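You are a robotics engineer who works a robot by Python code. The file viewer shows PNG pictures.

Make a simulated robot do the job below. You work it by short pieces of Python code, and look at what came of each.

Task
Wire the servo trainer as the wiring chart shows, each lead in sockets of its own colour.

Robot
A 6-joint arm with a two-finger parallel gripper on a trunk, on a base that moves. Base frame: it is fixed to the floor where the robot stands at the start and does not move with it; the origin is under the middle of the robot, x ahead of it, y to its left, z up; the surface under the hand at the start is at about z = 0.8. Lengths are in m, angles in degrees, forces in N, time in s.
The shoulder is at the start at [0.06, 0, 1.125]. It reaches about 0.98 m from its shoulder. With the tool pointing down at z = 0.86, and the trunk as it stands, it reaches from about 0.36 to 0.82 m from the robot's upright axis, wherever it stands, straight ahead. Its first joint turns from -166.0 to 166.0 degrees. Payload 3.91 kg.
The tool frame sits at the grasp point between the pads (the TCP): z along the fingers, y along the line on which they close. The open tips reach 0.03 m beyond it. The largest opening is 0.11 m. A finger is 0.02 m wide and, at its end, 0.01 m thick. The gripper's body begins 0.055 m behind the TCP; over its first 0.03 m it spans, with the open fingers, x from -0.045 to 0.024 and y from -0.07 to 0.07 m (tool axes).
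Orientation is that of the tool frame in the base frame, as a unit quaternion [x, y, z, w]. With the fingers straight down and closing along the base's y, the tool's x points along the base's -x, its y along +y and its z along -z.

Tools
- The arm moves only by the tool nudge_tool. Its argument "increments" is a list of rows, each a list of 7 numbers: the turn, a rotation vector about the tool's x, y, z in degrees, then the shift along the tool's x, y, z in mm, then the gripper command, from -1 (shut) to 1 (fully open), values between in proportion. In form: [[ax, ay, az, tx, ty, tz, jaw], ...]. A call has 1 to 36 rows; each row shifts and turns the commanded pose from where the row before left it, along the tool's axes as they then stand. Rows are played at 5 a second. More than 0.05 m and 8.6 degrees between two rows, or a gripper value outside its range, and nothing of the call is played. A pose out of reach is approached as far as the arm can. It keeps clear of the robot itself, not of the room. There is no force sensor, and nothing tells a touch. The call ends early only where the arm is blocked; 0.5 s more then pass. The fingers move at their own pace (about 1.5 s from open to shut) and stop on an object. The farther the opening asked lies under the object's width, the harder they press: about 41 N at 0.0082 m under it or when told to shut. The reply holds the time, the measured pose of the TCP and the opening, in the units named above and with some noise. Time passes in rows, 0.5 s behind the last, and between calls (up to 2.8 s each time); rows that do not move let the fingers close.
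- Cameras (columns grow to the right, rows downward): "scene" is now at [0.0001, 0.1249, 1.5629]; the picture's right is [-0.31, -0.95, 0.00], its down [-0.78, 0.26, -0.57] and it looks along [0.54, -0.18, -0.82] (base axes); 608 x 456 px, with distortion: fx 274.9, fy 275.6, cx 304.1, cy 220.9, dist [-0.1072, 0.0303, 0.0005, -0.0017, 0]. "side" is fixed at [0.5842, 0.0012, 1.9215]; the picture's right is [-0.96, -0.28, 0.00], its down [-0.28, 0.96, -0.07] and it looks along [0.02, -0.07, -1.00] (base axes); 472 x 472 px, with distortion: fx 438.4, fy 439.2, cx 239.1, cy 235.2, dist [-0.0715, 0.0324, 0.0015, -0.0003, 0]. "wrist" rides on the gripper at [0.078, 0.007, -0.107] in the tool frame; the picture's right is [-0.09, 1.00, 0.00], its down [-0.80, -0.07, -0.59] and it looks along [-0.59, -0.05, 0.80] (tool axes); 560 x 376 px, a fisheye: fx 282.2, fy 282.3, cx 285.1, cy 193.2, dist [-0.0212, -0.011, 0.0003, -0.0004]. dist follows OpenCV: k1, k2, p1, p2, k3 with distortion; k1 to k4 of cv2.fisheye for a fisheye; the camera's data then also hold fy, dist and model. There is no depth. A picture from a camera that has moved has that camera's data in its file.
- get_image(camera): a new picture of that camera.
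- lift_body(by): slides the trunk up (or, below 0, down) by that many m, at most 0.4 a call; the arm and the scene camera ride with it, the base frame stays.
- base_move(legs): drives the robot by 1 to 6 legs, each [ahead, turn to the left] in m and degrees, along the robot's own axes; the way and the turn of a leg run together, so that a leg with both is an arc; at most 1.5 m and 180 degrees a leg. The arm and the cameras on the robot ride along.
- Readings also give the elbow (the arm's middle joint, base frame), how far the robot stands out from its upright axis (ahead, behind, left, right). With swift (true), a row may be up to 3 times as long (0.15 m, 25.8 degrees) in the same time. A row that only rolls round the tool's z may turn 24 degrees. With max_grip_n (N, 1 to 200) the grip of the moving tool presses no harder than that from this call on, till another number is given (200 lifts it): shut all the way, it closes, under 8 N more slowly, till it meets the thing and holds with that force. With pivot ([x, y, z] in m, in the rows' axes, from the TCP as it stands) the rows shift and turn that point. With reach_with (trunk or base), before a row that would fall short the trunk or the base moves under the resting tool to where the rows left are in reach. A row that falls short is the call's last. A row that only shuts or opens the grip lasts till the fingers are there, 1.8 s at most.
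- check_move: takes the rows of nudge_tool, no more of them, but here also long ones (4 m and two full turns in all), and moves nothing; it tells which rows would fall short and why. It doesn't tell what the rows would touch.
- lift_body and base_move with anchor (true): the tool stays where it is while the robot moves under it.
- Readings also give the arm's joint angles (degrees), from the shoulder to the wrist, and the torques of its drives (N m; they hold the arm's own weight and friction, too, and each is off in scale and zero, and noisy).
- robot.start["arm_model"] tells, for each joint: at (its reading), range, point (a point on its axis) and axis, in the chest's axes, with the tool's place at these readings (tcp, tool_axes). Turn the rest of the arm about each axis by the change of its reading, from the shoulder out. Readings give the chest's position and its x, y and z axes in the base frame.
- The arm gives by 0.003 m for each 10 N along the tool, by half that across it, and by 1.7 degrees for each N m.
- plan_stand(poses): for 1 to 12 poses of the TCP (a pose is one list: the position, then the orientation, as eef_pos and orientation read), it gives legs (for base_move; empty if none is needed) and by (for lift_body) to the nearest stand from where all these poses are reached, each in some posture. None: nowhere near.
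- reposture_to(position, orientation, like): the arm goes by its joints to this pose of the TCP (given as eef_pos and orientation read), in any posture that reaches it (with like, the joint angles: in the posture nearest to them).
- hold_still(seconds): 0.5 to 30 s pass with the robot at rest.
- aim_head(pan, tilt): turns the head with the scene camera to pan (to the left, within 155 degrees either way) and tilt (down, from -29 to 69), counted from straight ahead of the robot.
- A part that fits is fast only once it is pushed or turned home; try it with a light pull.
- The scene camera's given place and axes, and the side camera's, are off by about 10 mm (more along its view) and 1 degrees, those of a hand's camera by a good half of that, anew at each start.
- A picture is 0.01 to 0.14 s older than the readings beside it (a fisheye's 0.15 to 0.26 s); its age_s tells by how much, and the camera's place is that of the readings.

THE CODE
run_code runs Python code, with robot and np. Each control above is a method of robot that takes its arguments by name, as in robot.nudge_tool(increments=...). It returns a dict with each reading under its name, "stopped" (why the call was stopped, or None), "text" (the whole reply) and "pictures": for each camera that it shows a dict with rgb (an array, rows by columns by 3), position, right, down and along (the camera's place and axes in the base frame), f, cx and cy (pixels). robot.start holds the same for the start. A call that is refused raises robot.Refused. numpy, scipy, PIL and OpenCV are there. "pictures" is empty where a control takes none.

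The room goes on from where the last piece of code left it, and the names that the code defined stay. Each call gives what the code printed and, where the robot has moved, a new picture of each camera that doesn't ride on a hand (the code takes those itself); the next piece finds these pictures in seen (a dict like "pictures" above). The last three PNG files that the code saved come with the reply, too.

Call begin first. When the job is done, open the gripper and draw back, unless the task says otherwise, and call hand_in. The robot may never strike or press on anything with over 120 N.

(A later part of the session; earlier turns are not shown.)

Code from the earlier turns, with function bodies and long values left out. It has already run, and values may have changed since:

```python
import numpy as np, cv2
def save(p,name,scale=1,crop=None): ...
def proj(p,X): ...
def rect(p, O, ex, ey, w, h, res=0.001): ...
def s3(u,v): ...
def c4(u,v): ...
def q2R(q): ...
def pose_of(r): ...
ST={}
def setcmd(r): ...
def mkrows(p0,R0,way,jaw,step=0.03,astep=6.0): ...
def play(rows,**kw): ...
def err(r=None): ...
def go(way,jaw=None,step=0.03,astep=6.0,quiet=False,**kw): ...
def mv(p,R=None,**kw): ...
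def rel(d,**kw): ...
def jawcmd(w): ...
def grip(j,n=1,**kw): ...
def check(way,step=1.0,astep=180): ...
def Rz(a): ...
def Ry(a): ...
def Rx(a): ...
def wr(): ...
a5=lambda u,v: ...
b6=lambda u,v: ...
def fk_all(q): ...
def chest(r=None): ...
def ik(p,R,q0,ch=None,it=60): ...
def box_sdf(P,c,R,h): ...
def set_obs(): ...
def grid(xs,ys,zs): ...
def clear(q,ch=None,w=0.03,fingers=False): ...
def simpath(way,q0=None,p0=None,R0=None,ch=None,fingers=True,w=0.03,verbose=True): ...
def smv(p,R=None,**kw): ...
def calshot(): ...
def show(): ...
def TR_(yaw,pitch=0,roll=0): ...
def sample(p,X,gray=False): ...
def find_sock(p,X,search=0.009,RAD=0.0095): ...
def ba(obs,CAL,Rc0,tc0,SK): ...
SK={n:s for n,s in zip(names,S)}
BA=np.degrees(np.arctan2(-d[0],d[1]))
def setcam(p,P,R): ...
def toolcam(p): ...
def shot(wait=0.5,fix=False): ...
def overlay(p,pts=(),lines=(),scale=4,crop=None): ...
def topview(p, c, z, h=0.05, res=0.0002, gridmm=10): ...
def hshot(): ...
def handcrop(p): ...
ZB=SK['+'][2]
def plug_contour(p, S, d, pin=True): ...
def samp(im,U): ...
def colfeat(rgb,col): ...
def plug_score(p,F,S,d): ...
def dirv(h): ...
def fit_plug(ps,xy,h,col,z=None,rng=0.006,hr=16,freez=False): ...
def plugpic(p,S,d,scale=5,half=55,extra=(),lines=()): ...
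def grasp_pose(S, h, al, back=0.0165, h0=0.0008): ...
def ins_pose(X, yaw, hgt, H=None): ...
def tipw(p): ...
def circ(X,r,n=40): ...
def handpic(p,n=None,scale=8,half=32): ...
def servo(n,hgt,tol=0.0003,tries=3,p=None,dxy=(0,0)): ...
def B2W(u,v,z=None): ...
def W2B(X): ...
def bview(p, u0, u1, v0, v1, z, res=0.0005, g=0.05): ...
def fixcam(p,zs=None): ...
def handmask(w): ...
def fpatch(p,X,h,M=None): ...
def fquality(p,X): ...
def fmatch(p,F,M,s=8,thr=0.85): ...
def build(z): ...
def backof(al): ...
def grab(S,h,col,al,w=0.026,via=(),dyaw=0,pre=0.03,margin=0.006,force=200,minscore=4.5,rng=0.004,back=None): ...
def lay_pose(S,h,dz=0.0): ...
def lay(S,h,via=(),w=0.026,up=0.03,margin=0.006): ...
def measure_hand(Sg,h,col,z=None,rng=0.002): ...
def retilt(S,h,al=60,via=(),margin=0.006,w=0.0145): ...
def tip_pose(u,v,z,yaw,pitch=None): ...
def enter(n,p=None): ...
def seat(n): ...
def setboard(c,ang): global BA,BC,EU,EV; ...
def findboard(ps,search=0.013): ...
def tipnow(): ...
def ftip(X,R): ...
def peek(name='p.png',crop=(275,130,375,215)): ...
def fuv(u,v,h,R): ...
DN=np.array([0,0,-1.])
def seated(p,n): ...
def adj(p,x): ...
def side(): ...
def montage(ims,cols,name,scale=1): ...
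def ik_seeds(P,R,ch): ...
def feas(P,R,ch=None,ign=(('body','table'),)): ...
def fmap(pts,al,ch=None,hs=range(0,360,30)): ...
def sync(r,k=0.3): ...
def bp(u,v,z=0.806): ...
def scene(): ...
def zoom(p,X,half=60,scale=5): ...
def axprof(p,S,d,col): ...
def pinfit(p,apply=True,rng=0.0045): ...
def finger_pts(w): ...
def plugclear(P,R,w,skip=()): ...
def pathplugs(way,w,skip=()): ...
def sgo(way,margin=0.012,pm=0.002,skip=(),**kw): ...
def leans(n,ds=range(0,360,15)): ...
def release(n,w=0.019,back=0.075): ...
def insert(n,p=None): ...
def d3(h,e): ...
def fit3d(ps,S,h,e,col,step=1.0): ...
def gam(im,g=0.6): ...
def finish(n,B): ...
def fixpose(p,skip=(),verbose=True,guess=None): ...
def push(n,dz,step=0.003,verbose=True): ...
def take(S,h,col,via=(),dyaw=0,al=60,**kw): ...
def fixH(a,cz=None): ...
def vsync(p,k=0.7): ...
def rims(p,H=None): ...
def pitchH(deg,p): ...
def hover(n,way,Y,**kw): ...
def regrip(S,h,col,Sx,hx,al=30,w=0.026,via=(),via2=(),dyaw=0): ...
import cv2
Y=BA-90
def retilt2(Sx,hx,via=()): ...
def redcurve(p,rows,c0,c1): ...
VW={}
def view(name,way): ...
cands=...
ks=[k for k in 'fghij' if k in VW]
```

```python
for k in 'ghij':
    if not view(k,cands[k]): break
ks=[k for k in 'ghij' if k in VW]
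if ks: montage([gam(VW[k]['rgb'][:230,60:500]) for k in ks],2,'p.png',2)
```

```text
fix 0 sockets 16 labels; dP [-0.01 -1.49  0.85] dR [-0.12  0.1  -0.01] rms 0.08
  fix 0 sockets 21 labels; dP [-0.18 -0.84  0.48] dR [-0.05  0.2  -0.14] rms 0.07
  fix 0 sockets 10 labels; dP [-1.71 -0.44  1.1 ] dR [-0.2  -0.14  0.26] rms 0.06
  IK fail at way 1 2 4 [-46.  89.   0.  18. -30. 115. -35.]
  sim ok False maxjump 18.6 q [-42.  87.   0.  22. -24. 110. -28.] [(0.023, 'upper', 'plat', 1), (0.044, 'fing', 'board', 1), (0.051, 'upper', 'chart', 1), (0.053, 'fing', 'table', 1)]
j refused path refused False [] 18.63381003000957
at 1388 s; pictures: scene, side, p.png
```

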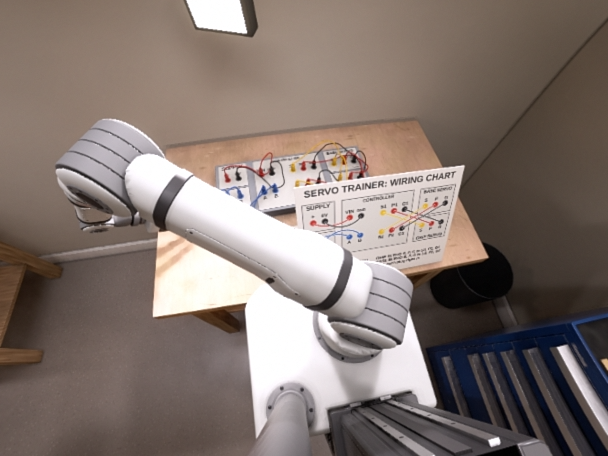

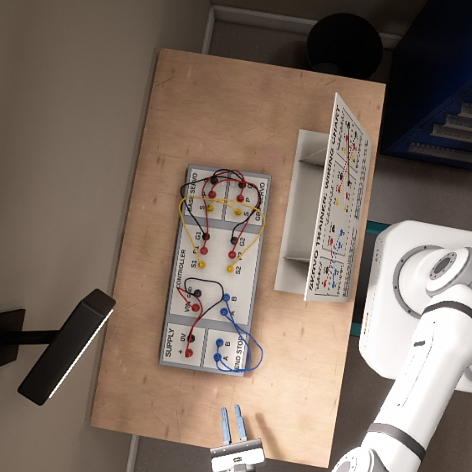

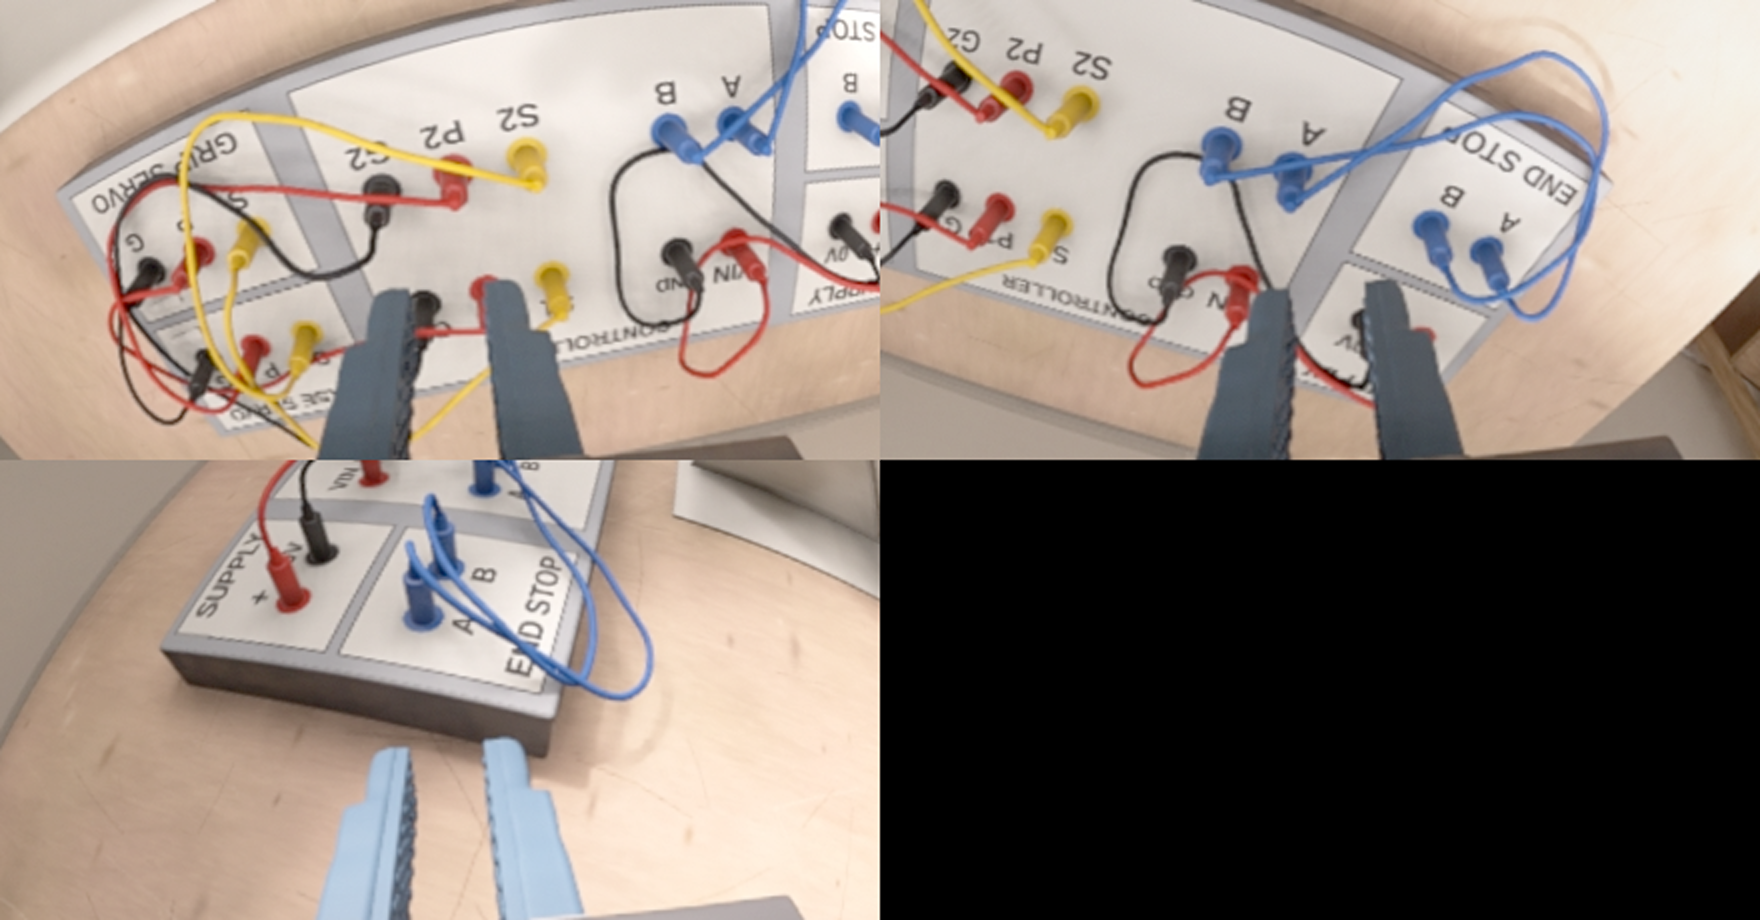

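```python
best={}
for n in ST['full']:
    out=[]
    for k,p in VW.items():
        d=np.array(p['position'])-SK[n]; dist=np.linalg.norm(d); ang=np.degrees(np.arccos(d[2]/dist))
        c=proj(p,np.array([SK[n],SK[n]+[0,0,0.032]]))
        ok=all(70<x<500 and 6<y<200 and not (205<x<355 and y>135) for x,y in c)
        if ok and ang>22 and dist<0.36:
            z,s=seated(p,n); out.append((k,z,s,round(ang),np.sin(np.radians(ang))/dist))
    print(n,[o[:4] for o in out])
    if out: best[n]=max(out,key=lambda o:o[4]*min(o[2],12))[0]
ims=[]
for n,k in best.items():
    im=gam(plugpic(VW[k],SK[n],DN,5,30)).copy(); cv2.putText(im,n+' '+k,(5,20),0,0.7,(0,0,255),2); ims.append(im)
montage(ims,5,'p.png')
a=scene(); save(cv2.resize(a['rgb'][160:290,285:475],None,fx=7,fy=7,interpolation=cv2.INTER_CUBIC),'c.png')
```

```text
+ [('i', np.float64(-1.6), 38.4, 48)]
VIN [('g', np.float64(0.6), 37.3, 40)]
0V [('g', np.float64(-1.0), 40.1, 46), ('i', np.float64(-1.4), 49.4, 51)]
GND [('g', np.float64(-2.2), 34.5, 38), ('h', np.float64(-2.0), 47.6, 37)]
Ae [('h', np.float64(7.0), 47.4, 38), ('i', np.float64(-1.0), 33.3, 43)]
Ac [('g', np.float64(-1.4), 36.2, 32), ('h', np.float64(-2.4), 49.5, 26)]
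Be [('h', np.float64(-1.8), 31.2, 34), ('i', np.float64(-0.2), 23.0, 47)]
Bc [('b', np.float64(-1.6), 29.1, 36), ('g', np.float64(-0.4), 23.6, 28), ('h', np.float64(-0.6), 45.2, 25)]
Gg [('b', np.float64(7.8), 42.9, 52), ('c', np.float64(4.4), 36.8, 43), ('d', np.float64(5.0), 22.5, 39), ('e', np.float64(-1.6), 72.1, 45), ('g', np.float64(-0.6), 31.1, 42)]
G1 [('a', np.float64(-1.0), 16.2, 47), ('h', np.float64(0.0), 24.6, 43)]
Gb [('b', np.float64(-2.2), 45.1, 49), ('c', np.float64(-1.0), 25.4, 35), ('d', np.float64(-1.2), 44.8, 42), ('e', np.float64(-1.6), 59.8, 39), ('g', np.float64(-2.0), 40.4, 47)]
G2 [('a', np.float64(-1.6), 37.7, 48), ('b', np.float64(-0.4), 24.1, 38), ('c', np.float64(1.8), 38.2, 37), ('g', np.float64(-1.8), 45.4, 25), ('h', np.float64(-0.6), 36.5, 36)]
Pg [('b', np.float64(-1.8), 27.0, 49), ('c', np.float64(-3.8), 12.7, 41), ('d', np.float64(-1.2), 20.9, 33), ('e', np.float64(2.0), 45.6, 49), ('g', np.float64(-1.6), 28.9, 38)]
P1 [('a', np.float64(4.0), 28.0, 42), ('h', np.float64(-2.0), 37.4, 41)]
Pb [('b', np.float64(0.8), 21.5, 44), ('d', np.float64(12.0), 17.4, 37), ('e', np.float64(-1.6), 47.1, 44), ('g', np.float64(-1.6), 14.6, 44)]
P2 [('a', np.float64(1.6), 27.9, 43), ('b', np.float64(-2.0), 24.1, 35), ('c', np.float64(-1.6), 38.5, 39), ('g', np.float64(-2.6), 40.4, 23), ('h', np.float64(-1.8), 21.1, 32)]
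Sg [('a', np.float64(-3.0), 19.2, 55), ('b', np.float64(-0.2), 28.9, 45), ('c', np.float64(-1.4), 29.2, 38), ('d', np.float64(-1.8), 36.6, 26), ('g', np.float64(-0.8), 31.2, 33)]
S1 [('a', np.float64(7.8), 14.8, 35), ('h', np.float64(-1.6), 29.9, 39)]
Sb [('a', np.float64(-3.2), 20.1, 55), ('b', np.float64(-0.8), 27.6, 39), ('d', np.float64(-0.2), 28.0, 32)]
S2 [('a', np.float64(4.0), 21.2, 38), ('b', np.float64(-1.0), 32.2, 34), ('c', np.float64(-2.0), 32.9, 42), ('g', np.float64(-1.4), 49.2, 22), ('h', np.float64(-0.8), 24.3, 28)]
at 1388 s; pictures: p.png, c.png
```

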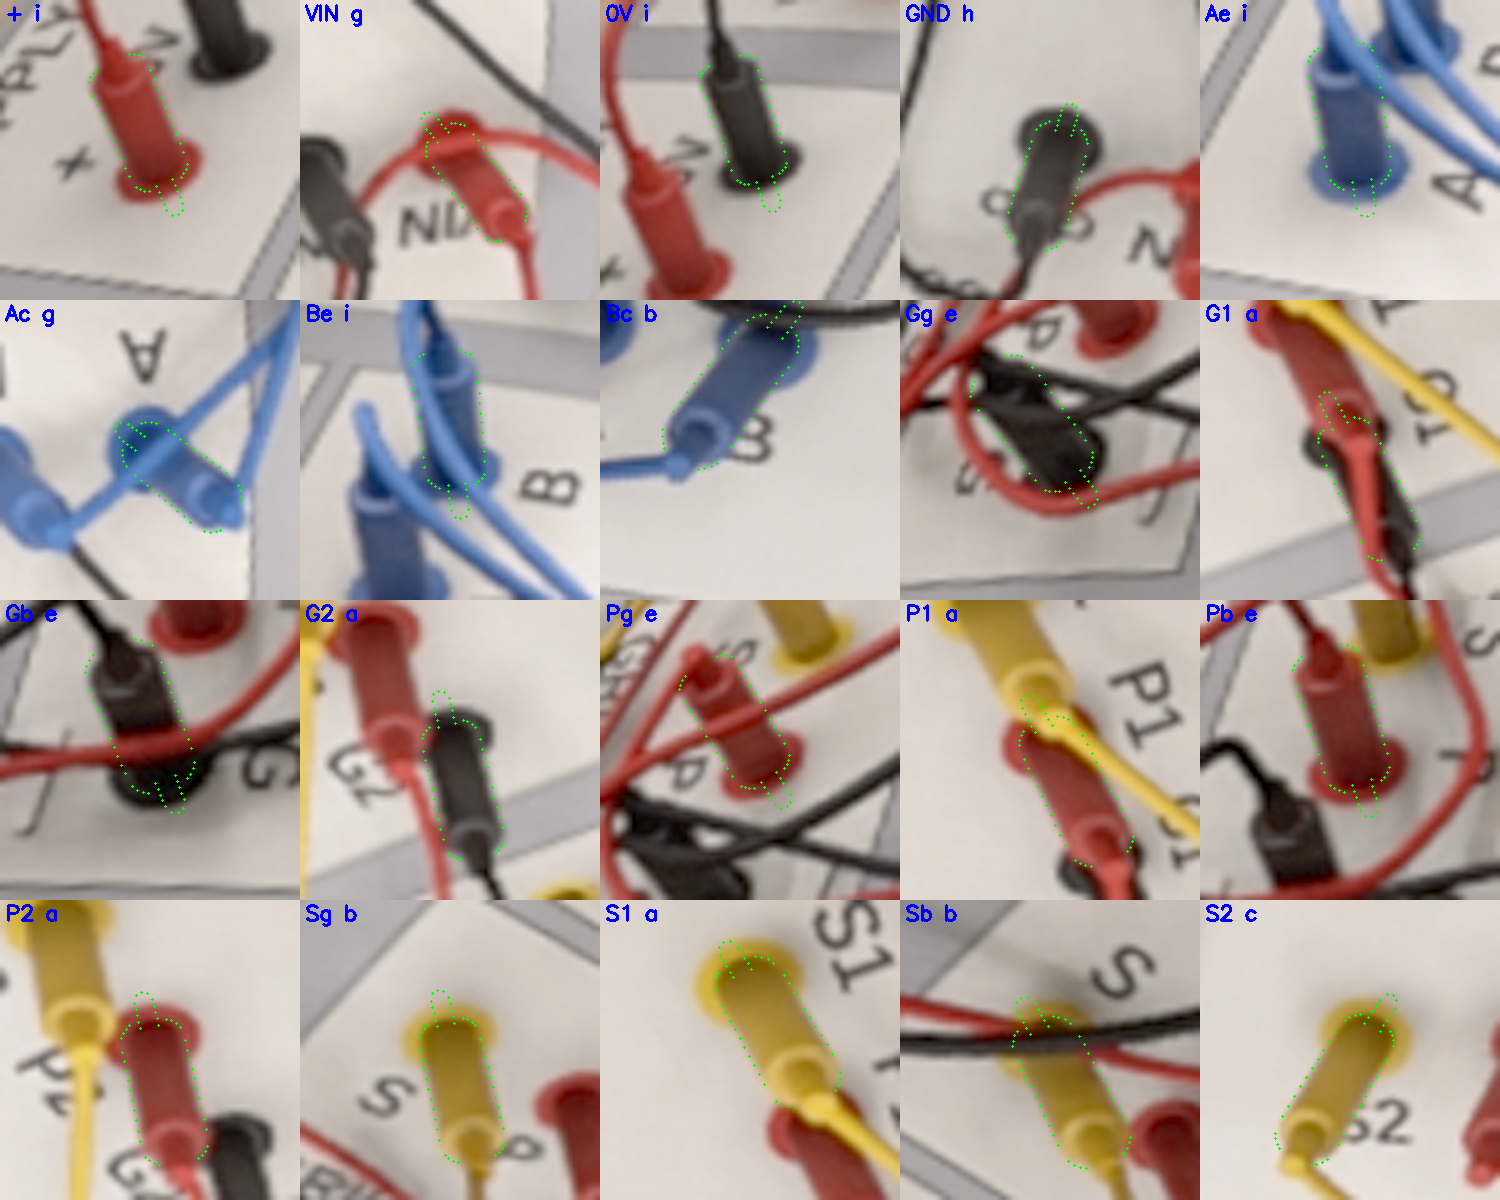

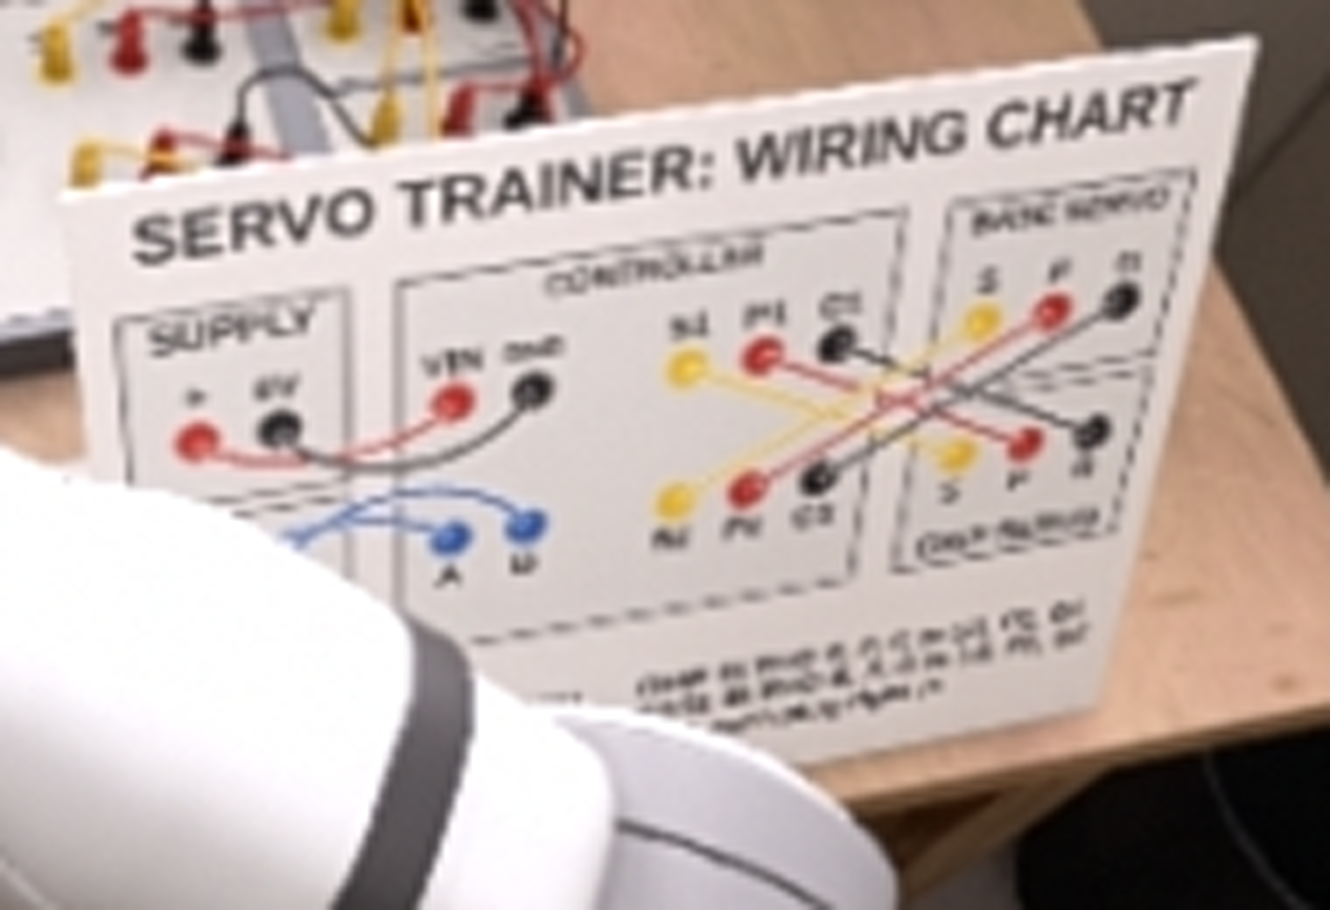

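```python
sgo([fuv(-0.11,0.33,0.14,TR_(BA+100,35)),fuv(-0.19,0.33,0.26,TR_(BA+90,5))],step=0.025,margin=0.02)
grip(1)
r=robot.hold_still(seconds=3); print(r['opening'],r['eef_pos'])
b=side(); s0=robot.start['pictures'].get('side')
ims=[cv2.resize(b['rgb'],None,fx=1.9,fy=1.9,interpolation=cv2.INTER_CUBIC)]
if s0 is not None: ims=[cv2.resize(s0['rgb'],None,fx=1.9,fy=1.9,interpolation=cv2.INTER_CUBIC)]+ims
montage(ims,2,'p.png')
save(bview(b,-0.16,0.15,-0.28,0.3,ZB,res=0.00035),'c.png')
```

```text
at [0.4093 0.3188 1.1311] err mm [ 0.6 -0.6  1.4] deg [ 0.04 -0.02  0.08] open 0.0195 q [-55.0, 14.5, 0.0, 108.2, -3.4, 61.2, -35.6]
opening 0.11
0.11 [0.4089, 0.3189, 1.1309]
at 1395 s; pictures: scene, side, p.png, c.png
```

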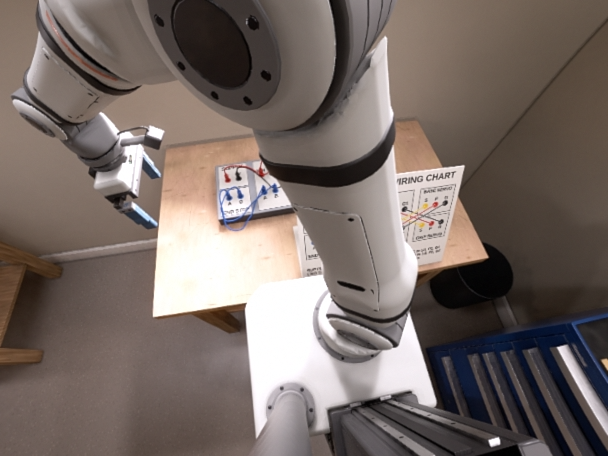

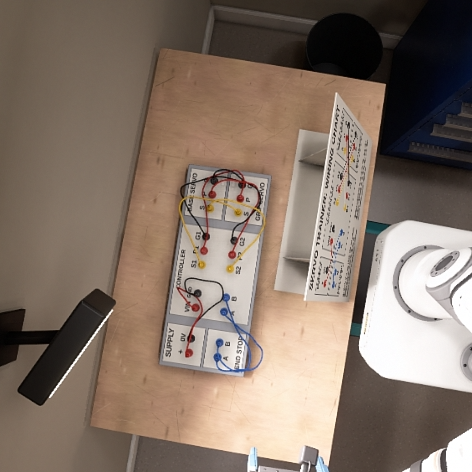

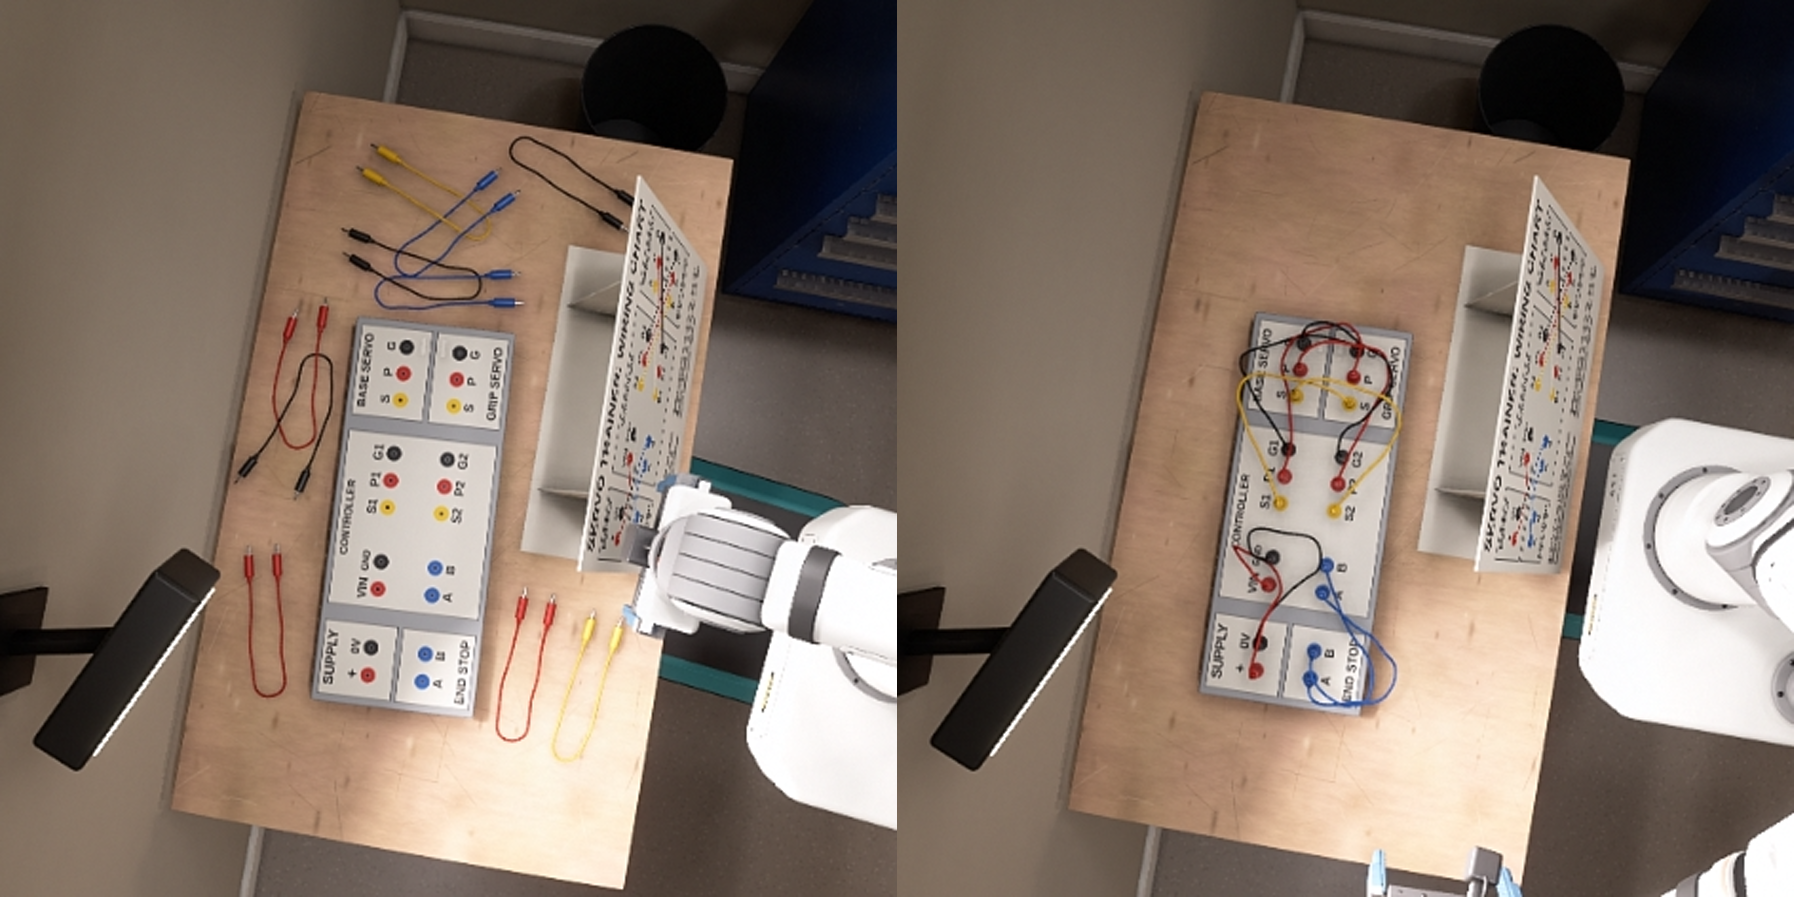

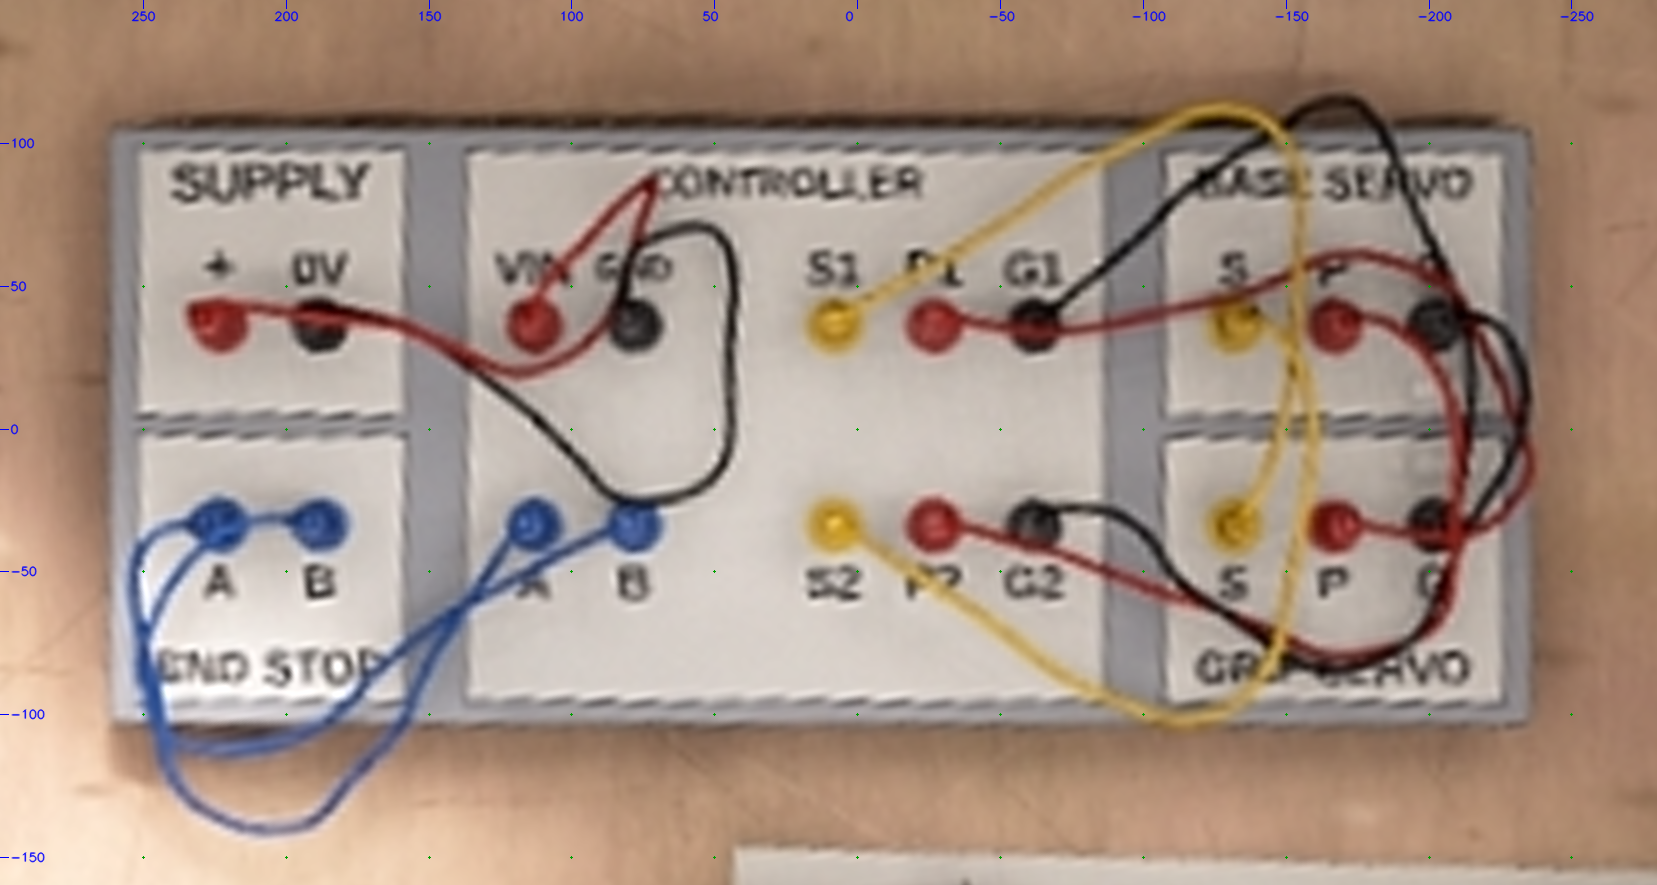

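Request:
hand_in()

```text
Handed in.
```

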